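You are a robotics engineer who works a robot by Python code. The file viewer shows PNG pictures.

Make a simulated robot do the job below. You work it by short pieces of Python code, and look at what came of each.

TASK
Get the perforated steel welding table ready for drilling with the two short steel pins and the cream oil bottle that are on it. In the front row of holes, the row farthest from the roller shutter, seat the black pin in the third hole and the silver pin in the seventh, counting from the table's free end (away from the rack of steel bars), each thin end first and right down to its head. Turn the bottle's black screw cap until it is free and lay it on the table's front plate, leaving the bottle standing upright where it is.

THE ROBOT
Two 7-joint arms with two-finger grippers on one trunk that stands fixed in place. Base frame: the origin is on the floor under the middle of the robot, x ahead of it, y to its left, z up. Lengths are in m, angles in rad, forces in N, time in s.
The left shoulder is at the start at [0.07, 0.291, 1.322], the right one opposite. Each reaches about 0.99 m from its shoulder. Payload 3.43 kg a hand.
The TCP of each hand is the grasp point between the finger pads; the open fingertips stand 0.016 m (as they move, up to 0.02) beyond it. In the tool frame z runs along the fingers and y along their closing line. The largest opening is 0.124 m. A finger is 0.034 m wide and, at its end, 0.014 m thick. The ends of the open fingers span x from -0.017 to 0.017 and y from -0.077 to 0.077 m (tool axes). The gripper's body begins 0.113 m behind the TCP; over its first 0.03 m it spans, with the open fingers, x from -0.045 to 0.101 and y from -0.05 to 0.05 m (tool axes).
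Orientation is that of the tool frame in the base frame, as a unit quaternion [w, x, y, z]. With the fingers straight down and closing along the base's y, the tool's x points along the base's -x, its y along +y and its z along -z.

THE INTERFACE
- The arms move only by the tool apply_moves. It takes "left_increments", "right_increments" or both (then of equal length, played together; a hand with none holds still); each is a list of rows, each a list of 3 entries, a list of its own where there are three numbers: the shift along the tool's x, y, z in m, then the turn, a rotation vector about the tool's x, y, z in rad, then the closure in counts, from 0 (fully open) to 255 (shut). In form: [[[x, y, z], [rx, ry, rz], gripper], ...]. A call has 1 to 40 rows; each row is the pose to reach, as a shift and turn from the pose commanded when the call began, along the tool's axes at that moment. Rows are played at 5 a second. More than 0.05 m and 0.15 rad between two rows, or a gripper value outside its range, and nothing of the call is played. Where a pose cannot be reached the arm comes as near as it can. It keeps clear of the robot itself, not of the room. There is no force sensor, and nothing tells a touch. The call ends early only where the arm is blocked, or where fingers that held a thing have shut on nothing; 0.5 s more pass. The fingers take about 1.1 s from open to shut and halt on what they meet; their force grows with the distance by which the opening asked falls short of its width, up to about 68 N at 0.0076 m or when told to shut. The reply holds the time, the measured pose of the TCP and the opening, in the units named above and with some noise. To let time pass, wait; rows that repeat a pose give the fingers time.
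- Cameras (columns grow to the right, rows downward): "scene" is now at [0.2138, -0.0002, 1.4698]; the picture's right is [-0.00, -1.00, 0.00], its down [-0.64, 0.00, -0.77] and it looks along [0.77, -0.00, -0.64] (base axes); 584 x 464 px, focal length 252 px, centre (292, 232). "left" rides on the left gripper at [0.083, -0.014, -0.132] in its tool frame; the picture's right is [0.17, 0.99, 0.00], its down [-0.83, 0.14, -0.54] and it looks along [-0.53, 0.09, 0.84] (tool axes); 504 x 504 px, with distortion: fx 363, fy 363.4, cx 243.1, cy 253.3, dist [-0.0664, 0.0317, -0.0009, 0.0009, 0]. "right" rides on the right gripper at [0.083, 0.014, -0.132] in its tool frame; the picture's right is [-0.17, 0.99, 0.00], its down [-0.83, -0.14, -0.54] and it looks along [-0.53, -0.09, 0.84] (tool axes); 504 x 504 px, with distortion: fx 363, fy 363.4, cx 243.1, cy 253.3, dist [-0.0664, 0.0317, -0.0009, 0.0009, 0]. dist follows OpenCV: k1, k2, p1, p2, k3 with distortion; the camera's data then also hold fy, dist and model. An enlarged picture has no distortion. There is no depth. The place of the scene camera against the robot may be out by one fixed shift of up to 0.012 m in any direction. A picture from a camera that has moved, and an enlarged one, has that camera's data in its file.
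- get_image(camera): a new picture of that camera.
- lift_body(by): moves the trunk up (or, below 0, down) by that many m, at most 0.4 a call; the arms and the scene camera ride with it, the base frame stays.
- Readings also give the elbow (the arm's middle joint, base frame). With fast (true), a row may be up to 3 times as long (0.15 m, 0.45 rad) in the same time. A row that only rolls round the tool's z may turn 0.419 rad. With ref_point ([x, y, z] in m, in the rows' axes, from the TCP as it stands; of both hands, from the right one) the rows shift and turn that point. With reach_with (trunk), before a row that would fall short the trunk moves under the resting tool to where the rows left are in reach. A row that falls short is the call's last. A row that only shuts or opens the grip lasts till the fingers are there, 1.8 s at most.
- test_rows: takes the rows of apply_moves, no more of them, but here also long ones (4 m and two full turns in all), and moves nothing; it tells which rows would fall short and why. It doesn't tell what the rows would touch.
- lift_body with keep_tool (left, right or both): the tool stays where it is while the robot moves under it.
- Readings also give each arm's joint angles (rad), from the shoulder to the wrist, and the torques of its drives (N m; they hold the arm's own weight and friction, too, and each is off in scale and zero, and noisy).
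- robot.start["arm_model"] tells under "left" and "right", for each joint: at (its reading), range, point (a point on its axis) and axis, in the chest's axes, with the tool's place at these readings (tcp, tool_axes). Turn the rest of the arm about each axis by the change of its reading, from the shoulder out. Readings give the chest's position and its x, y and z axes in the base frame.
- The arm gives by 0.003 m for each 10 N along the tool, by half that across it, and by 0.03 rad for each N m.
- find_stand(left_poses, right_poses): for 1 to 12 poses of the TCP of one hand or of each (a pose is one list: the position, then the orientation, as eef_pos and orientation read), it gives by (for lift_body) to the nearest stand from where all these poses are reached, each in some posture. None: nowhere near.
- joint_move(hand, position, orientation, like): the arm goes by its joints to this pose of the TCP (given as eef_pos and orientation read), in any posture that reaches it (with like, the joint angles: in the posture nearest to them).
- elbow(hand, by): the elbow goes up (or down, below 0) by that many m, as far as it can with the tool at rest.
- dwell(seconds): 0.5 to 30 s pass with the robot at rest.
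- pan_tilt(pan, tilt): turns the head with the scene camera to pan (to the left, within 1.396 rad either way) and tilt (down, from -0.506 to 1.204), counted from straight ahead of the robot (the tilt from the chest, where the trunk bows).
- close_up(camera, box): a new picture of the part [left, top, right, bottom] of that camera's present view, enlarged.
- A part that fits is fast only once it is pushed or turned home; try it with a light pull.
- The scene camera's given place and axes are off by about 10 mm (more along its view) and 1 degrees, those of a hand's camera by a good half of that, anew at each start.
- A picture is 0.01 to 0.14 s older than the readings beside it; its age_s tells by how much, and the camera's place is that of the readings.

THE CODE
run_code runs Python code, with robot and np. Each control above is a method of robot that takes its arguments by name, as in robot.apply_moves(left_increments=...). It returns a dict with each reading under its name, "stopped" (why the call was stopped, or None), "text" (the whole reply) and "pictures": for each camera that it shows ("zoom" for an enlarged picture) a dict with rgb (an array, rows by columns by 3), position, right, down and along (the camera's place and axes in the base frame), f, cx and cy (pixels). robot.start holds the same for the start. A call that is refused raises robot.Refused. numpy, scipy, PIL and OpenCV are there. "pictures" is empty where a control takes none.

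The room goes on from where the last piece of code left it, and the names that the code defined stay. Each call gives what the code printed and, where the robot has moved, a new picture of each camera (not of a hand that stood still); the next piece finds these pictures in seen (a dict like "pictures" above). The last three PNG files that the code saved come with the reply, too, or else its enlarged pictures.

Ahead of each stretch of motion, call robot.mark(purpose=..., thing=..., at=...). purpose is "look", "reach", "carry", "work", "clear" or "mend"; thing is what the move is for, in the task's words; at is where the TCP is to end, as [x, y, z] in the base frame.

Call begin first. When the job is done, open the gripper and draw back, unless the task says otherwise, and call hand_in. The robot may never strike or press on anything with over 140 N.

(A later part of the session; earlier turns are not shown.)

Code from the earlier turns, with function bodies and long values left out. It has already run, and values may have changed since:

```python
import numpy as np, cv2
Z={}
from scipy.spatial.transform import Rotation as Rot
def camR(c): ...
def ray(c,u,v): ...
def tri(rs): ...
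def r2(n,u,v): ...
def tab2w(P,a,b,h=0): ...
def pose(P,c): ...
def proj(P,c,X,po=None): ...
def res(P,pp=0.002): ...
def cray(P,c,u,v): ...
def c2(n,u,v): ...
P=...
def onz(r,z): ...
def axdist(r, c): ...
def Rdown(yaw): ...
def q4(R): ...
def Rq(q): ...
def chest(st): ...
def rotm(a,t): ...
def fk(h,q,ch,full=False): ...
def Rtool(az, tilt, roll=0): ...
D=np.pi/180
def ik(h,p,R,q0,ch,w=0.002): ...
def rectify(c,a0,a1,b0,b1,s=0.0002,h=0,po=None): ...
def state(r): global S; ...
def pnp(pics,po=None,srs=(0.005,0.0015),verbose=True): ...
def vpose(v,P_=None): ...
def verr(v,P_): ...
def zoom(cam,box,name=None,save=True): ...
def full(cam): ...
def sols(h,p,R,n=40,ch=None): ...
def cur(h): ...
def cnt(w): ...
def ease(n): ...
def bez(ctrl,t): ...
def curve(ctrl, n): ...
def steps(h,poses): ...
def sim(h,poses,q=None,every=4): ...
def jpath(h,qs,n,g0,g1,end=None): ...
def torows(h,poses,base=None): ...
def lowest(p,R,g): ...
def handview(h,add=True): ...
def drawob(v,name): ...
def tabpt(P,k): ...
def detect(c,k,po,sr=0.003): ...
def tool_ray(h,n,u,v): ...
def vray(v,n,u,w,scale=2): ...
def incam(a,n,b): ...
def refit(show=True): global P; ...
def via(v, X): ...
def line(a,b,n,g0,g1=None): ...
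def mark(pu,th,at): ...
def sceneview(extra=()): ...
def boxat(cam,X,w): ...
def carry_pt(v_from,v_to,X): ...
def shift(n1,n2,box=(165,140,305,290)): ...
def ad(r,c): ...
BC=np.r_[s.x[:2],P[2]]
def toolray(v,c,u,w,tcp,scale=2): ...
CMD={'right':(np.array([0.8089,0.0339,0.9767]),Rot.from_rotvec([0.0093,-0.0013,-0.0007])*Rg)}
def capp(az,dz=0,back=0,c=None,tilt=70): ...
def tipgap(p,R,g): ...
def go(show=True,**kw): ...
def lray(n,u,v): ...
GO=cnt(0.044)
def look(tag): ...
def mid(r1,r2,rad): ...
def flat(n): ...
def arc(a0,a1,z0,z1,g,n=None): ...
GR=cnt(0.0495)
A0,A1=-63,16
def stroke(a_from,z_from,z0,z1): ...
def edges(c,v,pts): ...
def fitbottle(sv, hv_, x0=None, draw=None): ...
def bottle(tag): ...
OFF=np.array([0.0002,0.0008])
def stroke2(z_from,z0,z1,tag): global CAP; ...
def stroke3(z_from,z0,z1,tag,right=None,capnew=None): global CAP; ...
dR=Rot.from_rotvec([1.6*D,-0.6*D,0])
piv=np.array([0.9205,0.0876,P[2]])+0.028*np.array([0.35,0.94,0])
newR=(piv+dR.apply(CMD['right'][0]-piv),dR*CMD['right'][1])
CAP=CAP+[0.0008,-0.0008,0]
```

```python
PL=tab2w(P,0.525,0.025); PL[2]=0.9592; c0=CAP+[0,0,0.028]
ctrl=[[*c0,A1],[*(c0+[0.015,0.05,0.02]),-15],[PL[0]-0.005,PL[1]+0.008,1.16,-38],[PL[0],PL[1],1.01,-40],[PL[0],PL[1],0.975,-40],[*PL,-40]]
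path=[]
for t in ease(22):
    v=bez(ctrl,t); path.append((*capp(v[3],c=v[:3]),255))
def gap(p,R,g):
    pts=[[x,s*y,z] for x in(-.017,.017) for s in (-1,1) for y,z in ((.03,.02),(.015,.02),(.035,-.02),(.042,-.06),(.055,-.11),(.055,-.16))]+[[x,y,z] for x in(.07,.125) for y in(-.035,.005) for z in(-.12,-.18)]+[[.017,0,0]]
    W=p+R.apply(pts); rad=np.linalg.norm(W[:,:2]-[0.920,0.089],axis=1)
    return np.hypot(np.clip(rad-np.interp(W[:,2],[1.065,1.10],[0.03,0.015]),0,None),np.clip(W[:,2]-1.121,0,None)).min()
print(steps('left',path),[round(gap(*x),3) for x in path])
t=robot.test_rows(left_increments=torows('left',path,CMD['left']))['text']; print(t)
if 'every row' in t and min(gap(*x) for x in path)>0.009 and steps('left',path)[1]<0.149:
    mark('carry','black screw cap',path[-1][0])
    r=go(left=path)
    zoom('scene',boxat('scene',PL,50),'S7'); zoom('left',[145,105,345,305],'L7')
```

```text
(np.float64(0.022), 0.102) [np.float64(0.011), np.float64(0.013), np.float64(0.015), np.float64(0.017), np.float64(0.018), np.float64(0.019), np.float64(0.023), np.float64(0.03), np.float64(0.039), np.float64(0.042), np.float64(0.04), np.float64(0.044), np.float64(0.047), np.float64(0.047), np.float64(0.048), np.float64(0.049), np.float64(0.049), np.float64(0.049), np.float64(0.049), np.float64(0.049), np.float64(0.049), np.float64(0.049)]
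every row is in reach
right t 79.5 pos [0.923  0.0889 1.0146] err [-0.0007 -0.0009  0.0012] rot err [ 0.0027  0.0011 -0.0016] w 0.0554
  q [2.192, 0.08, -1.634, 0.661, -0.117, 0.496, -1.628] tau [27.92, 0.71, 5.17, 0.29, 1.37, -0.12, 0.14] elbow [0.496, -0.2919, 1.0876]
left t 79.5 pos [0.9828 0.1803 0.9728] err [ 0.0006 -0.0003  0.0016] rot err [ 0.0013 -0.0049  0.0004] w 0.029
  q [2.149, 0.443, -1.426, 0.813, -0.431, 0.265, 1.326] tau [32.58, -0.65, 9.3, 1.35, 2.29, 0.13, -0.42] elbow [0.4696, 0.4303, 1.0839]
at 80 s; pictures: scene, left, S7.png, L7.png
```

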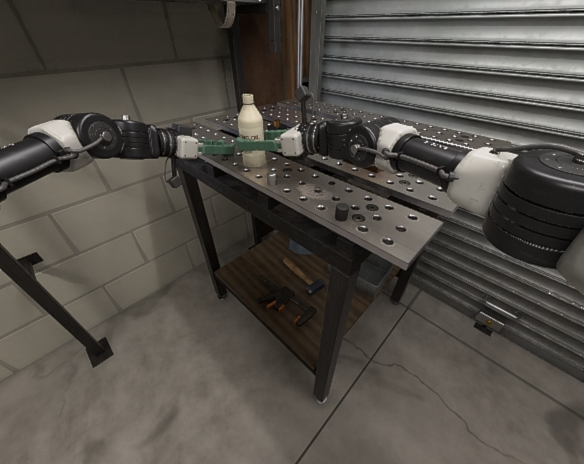

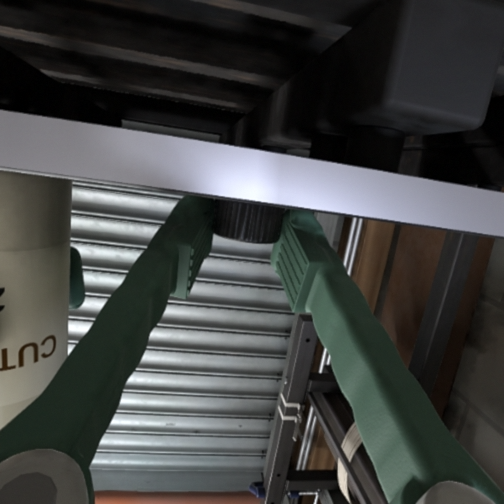

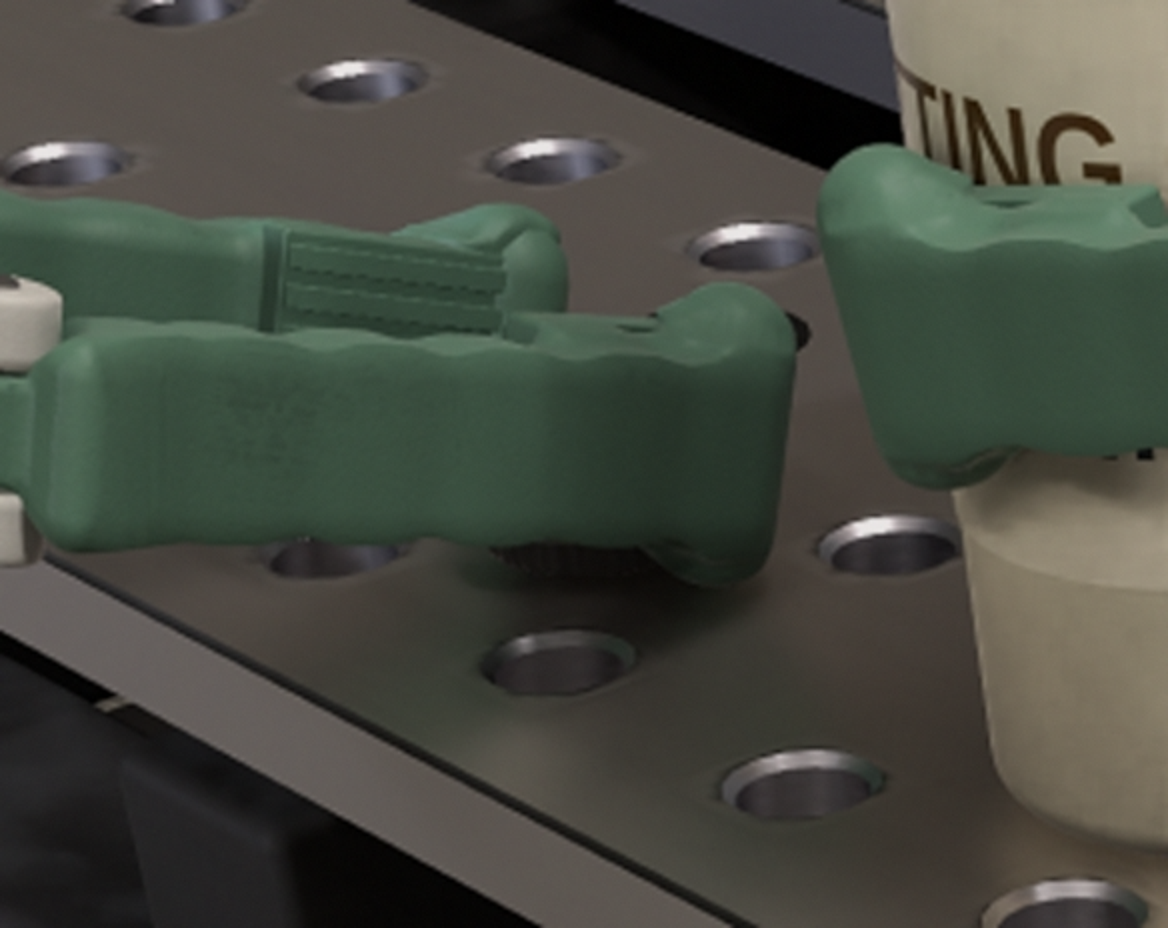

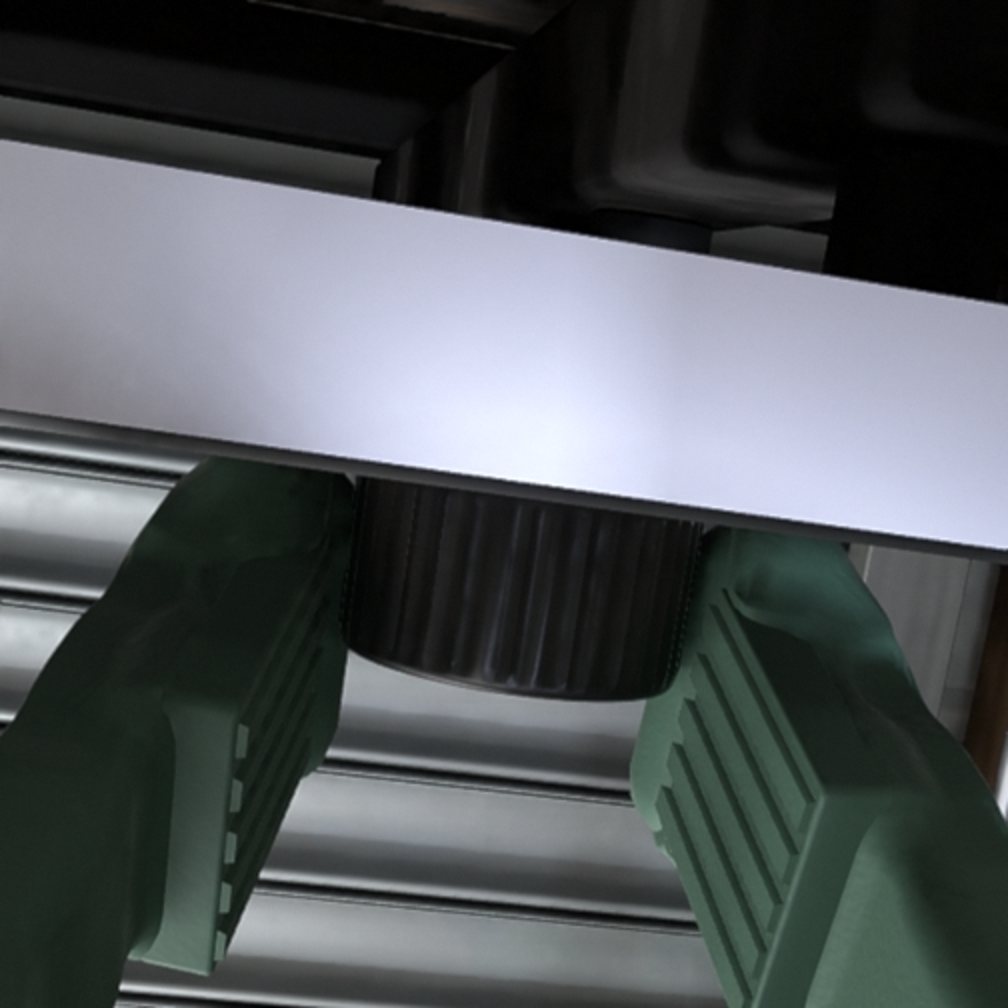

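```python
sv=sceneview([Z['S7']]); p,R=CMD['left']
rc,Xc=mid(lray('L5',305,505),lray('L5',741,562),0.0148); C=p+R.apply(Xc); print(Xc,C)
o,d=vray(sv,'S7',597,577); u=np.r_[d[:2]/np.linalg.norm(d[:2]),0]; print(axdist((o,d),C-0.0145*u),P[2])
# plate's top edge seen by the left camera
for uv in [(100,425),(900,542)]:
    o,d=lray('L7',*uv); o=p+R.apply(o); d=R.apply(d); eb=np.array([np.sin(P[3]),-np.cos(P[3]),0]); t=(-0.03-(o-P[:3])@eb)/(d@eb); print('edge z',(o+t*d)[2])
pR,RR=CMD['right']; pL,RL=CMD['left']; zR=RR.apply([0,0,1]); zL=RL.apply([0,0,1])
gl,gr=cnt(0.048),cnt(0.088)
endR=pR-0.17*zR+[-0.04,0,0.05]; endL=pL-0.15*zL+[-0.04,0,0.07]
outR=[(bez([pR,pR-0.09*zR,pR-0.14*zR+[0,0,0.01],endR],t),RR,gr) for t in ease(12)]
outL=[(bez([pL,pL-0.03*zL+[0,0,0.04],endL],t),RL,gl) for t in ease(12)]
print(endR,endL,robot.test_rows(left_increments=torows('left',outL,CMD['left']),right_increments=torows('right',outR,CMD['right']))['text'])
```

```text
scene 58 median err mm 0.093 sd [0.0001 0.0002 0.0002 0.0002 0.0002 0.0003]
[ 0.0102 -0.0005  0.006 ] [0.9835 0.1789 0.9596]
(-0.0009, 0.9546) 0.9510951638203506
edge z 0.9476850276610713
edge z 0.9478624463889951
[ 0.8053 -0.058   1.0938] [0.8342 0.2712 1.0926] every row is in reach
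at 80 s; pictures: scene, 506_zoom.png, 507_zoom.png, 508_zoom.png
```

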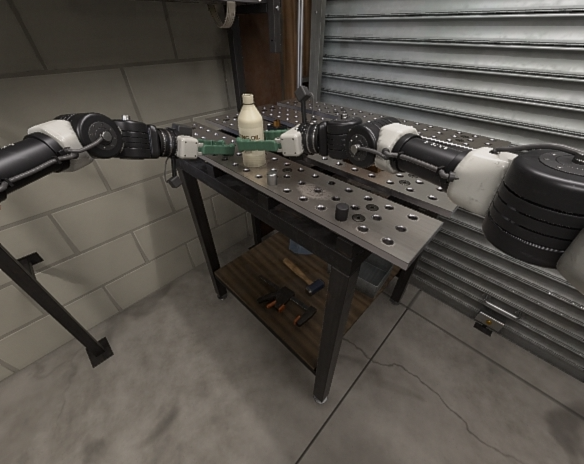

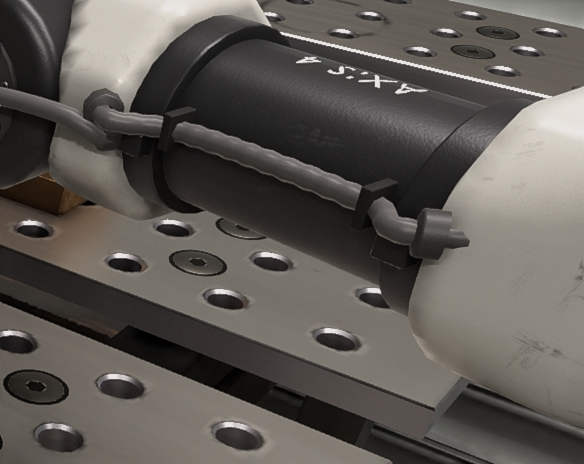

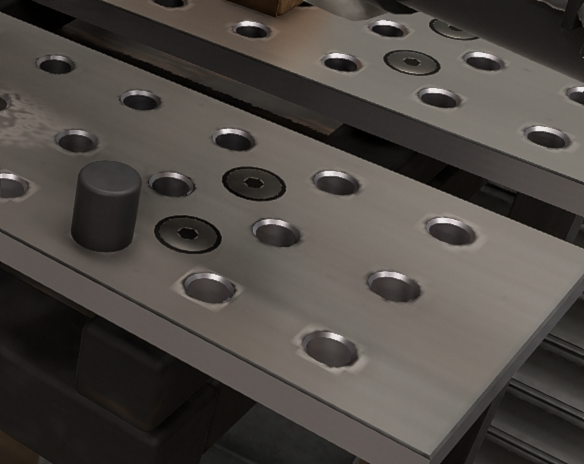

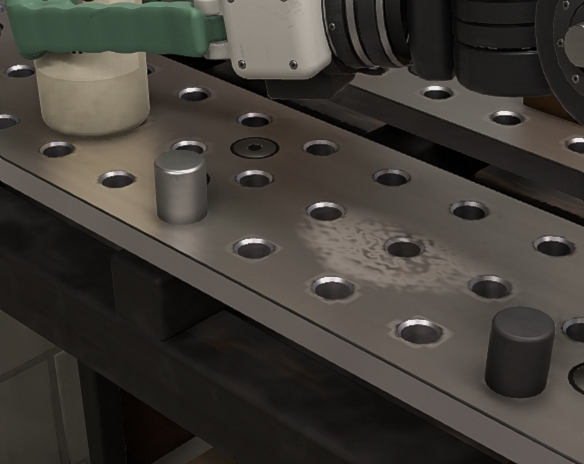

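```python
pL2=pL-[0,0,0.0025]
mark('carry','black screw cap',pL2)
r=go(show=False,left=[(pL2,RL,255)])
mark('clear','black screw cap and oil bottle',pL2)
r=go(left=[(pL2,RL,cnt(0.035)),(pL2,RL,gl)],right=[(pR,RR,cnt(0.062)),(pR,RR,gr)])
zoom('scene',boxat('scene',BC+[0,0.03,0.08],140),'S8'); xb=bottle('8')
```

```text
right t 81.9 pos [0.9231 0.0904 1.0134] err [-0.0006  0.0006  0.    ] rot err [ 0.0017 -0.0028 -0.0013] w 0.0876
  q [2.19, 0.08, -1.634, 0.661, -0.115, 0.496, -1.63] tau [30.18, 0.53, 6.78, 0.35, 2.36, 0.07, 0.1] elbow [0.4976, -0.2926, 1.0896]
left t 81.9 pos [0.9838 0.184  0.9705] err [0.0016 0.0034 0.0018] rot err [-0.005  -0.0073  0.0041] w 0.0478
  q [2.157, 0.45, -1.473, 0.822, -0.387, 0.274, 1.368] tau [28.21, -3.95, 7.34, 2.63, 0.81, 0.82, -0.47] elbow [0.4711, 0.4288, 1.0834]
scene 66 median err mm 0.121 sd [0.0001 0.0003 0.0002 0.0002 0.0002 0.0004]
right 23 median err mm 0.078 sd [0.0002 0.0002 0.0002 0.0004 0.0005 0.0004]
bottle base [0.9201 0.0882] lean deg [-0.07  0.07] cap [0.9199 0.0884] 29 0.10641210022761806
at 82 s; pictures: scene, right, left, S8.png
```

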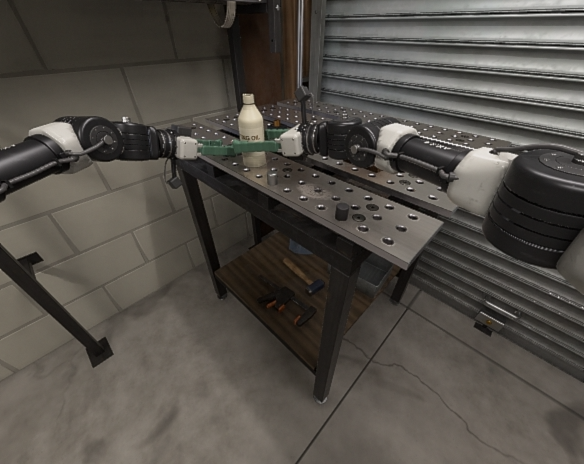

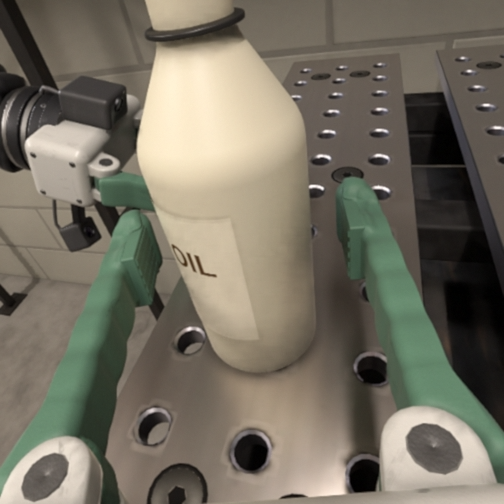

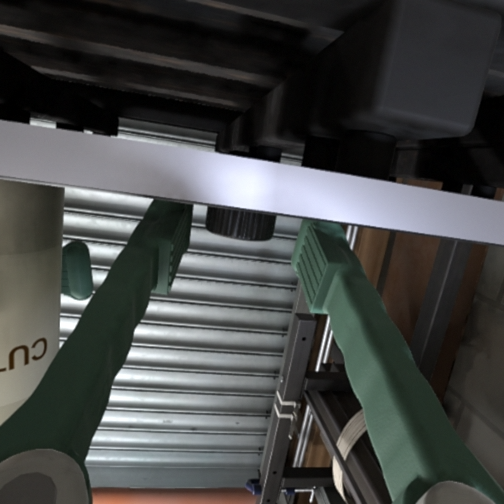

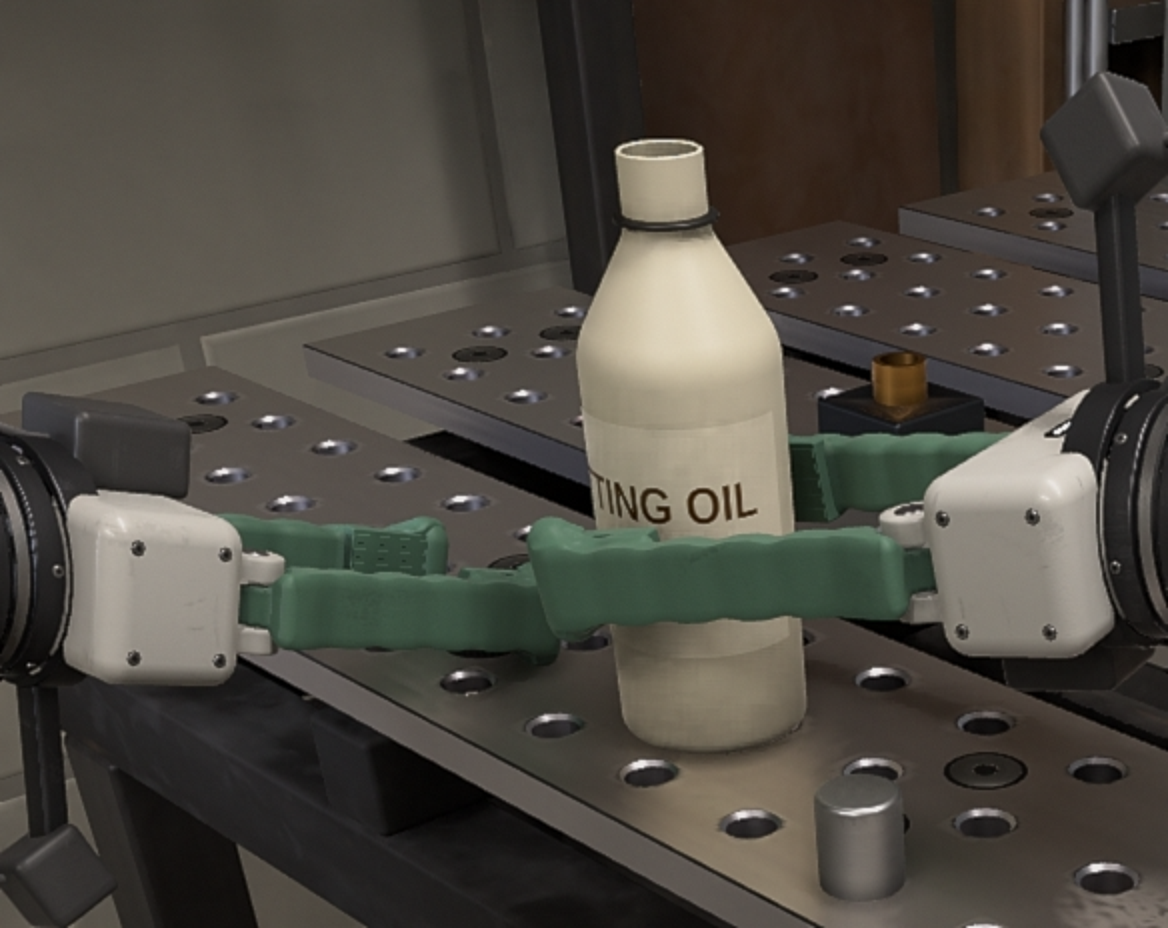

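```python
ts=ease(12); op=lambda g,t:g*float(np.clip((1-t)/0.5,0,1))
outR=[(bez([pR,pR-0.09*zR,pR-0.14*zR+[0,0,0.01],endR],t),RR,op(gr,t)) for t in ts]
outL=[(bez([pL2,pL2-0.01*zL+[0,0,0.05],endL],t),RL,op(gl,t)) for t in ts]
mark('clear','black screw cap and oil bottle',endL)
r=go(left=outL,right=outR)
zoom('scene',[195,80,435,271],'a'); zoom('scene',[200,125,300,204],'b'); zoom('scene',[310,135,420,232],'c')
```

```text
right t 84.7 pos [ 0.8049 -0.056   1.0952] err [-0.0004  0.002   0.0014] rot err [ 0.0027  0.0011 -0.0016] w 0.1219
  q [2.328, 0.682, -1.599, 1.515, -0.202, 0.258, -1.532] tau [24.32, -0.79, 11.04, -0.59, 2.43, 0.1, 0.06] elbow [0.4317, -0.5096, 1.1359]
left t 84.7 pos [0.8343 0.2726 1.0884] err [ 0.0001  0.0014 -0.0042] rot err [-0.0006 -0.0054 -0.0013] w 0.1233
  q [2.279, 0.951, -1.344, 1.546, -0.614, 0.103, 1.555] tau [25.4, -2.35, 12.18, 0.2, 2.2, 0.04, -0.42] elbow [0.3605, 0.5866, 1.1233]
at 85 s; pictures: scene, right, left, a.png, b.png, c.png
```

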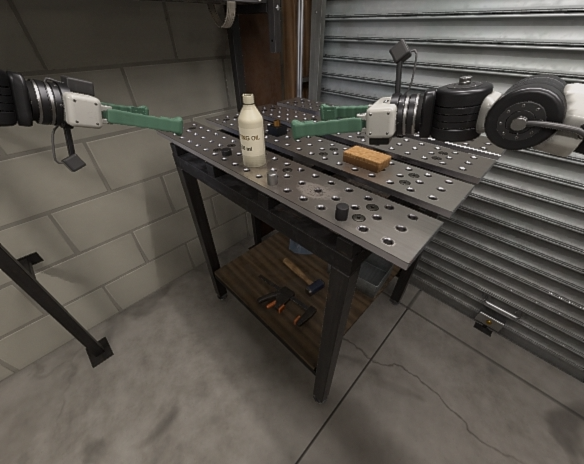

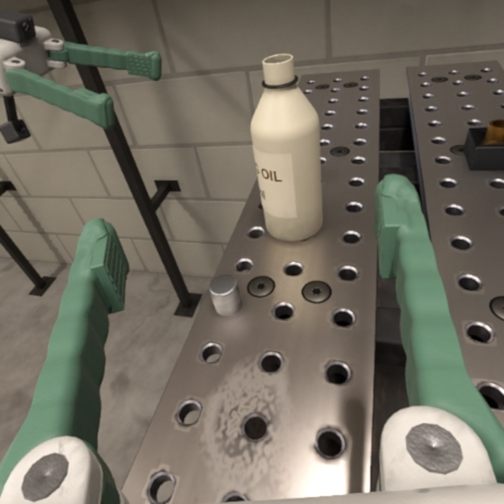

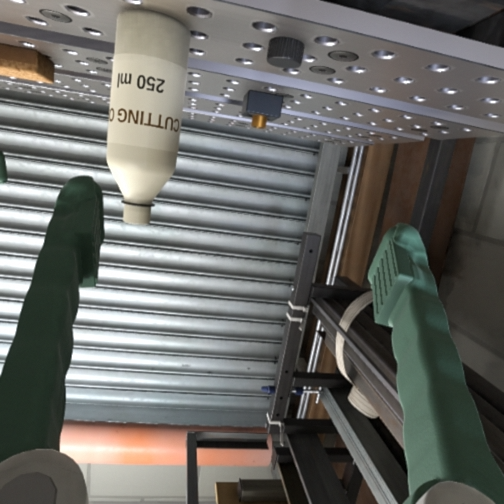

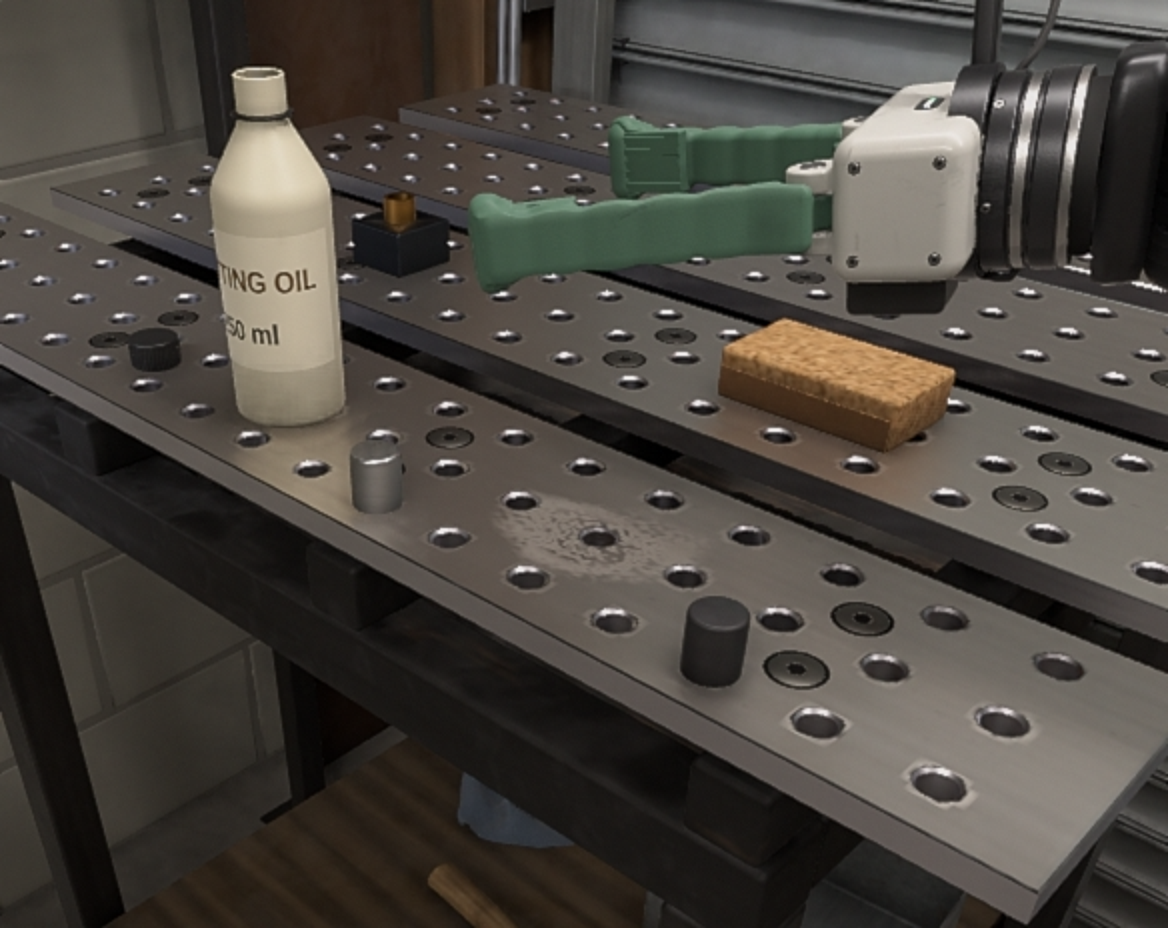

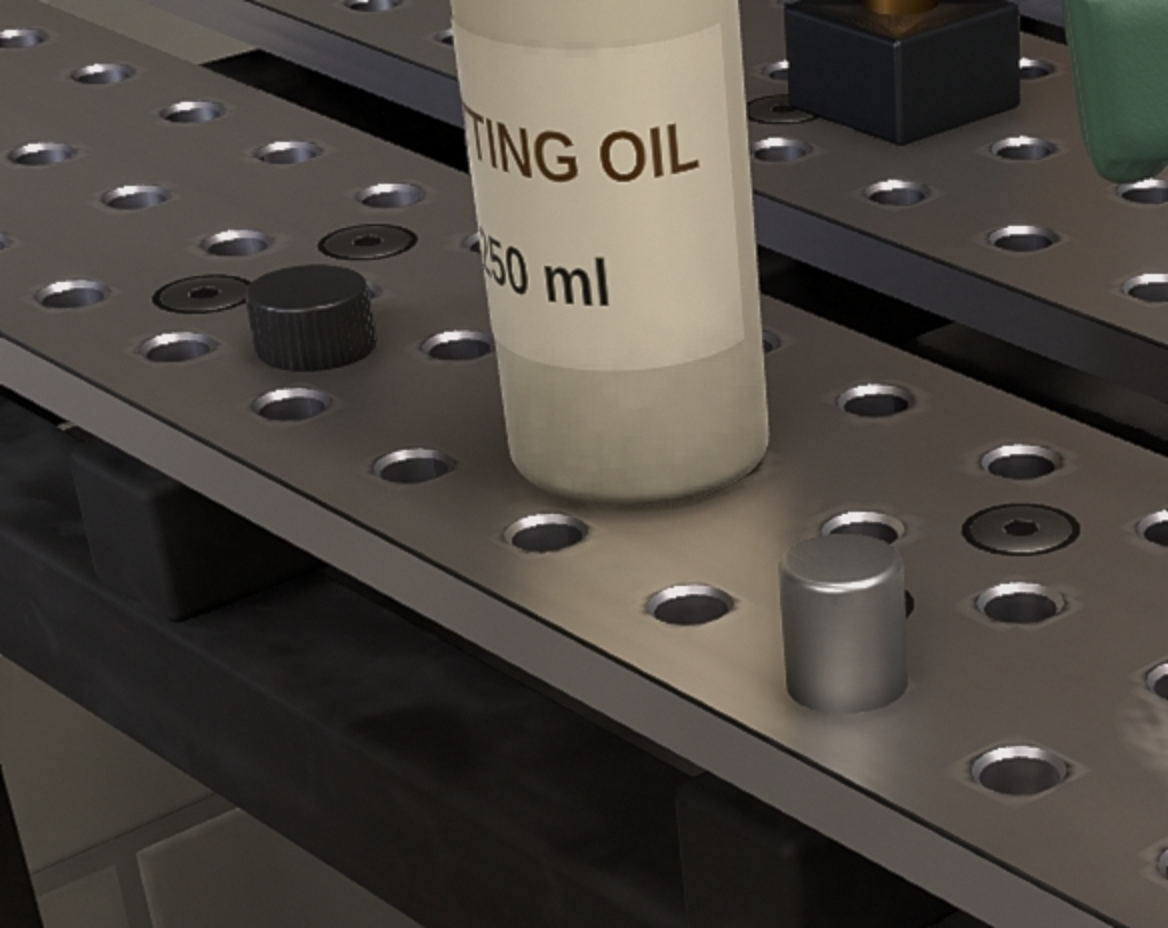

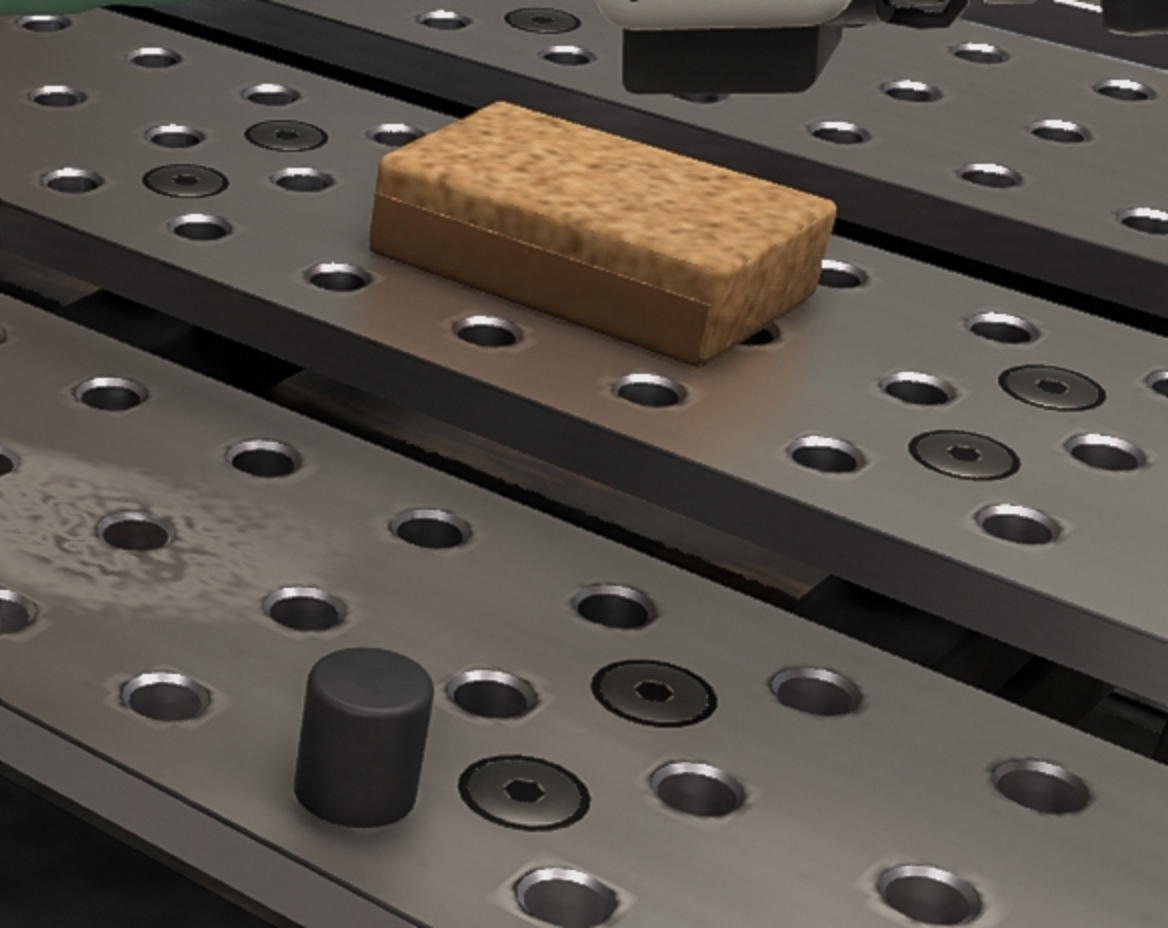

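Request:
hand_in()

```text
Handed in.
```

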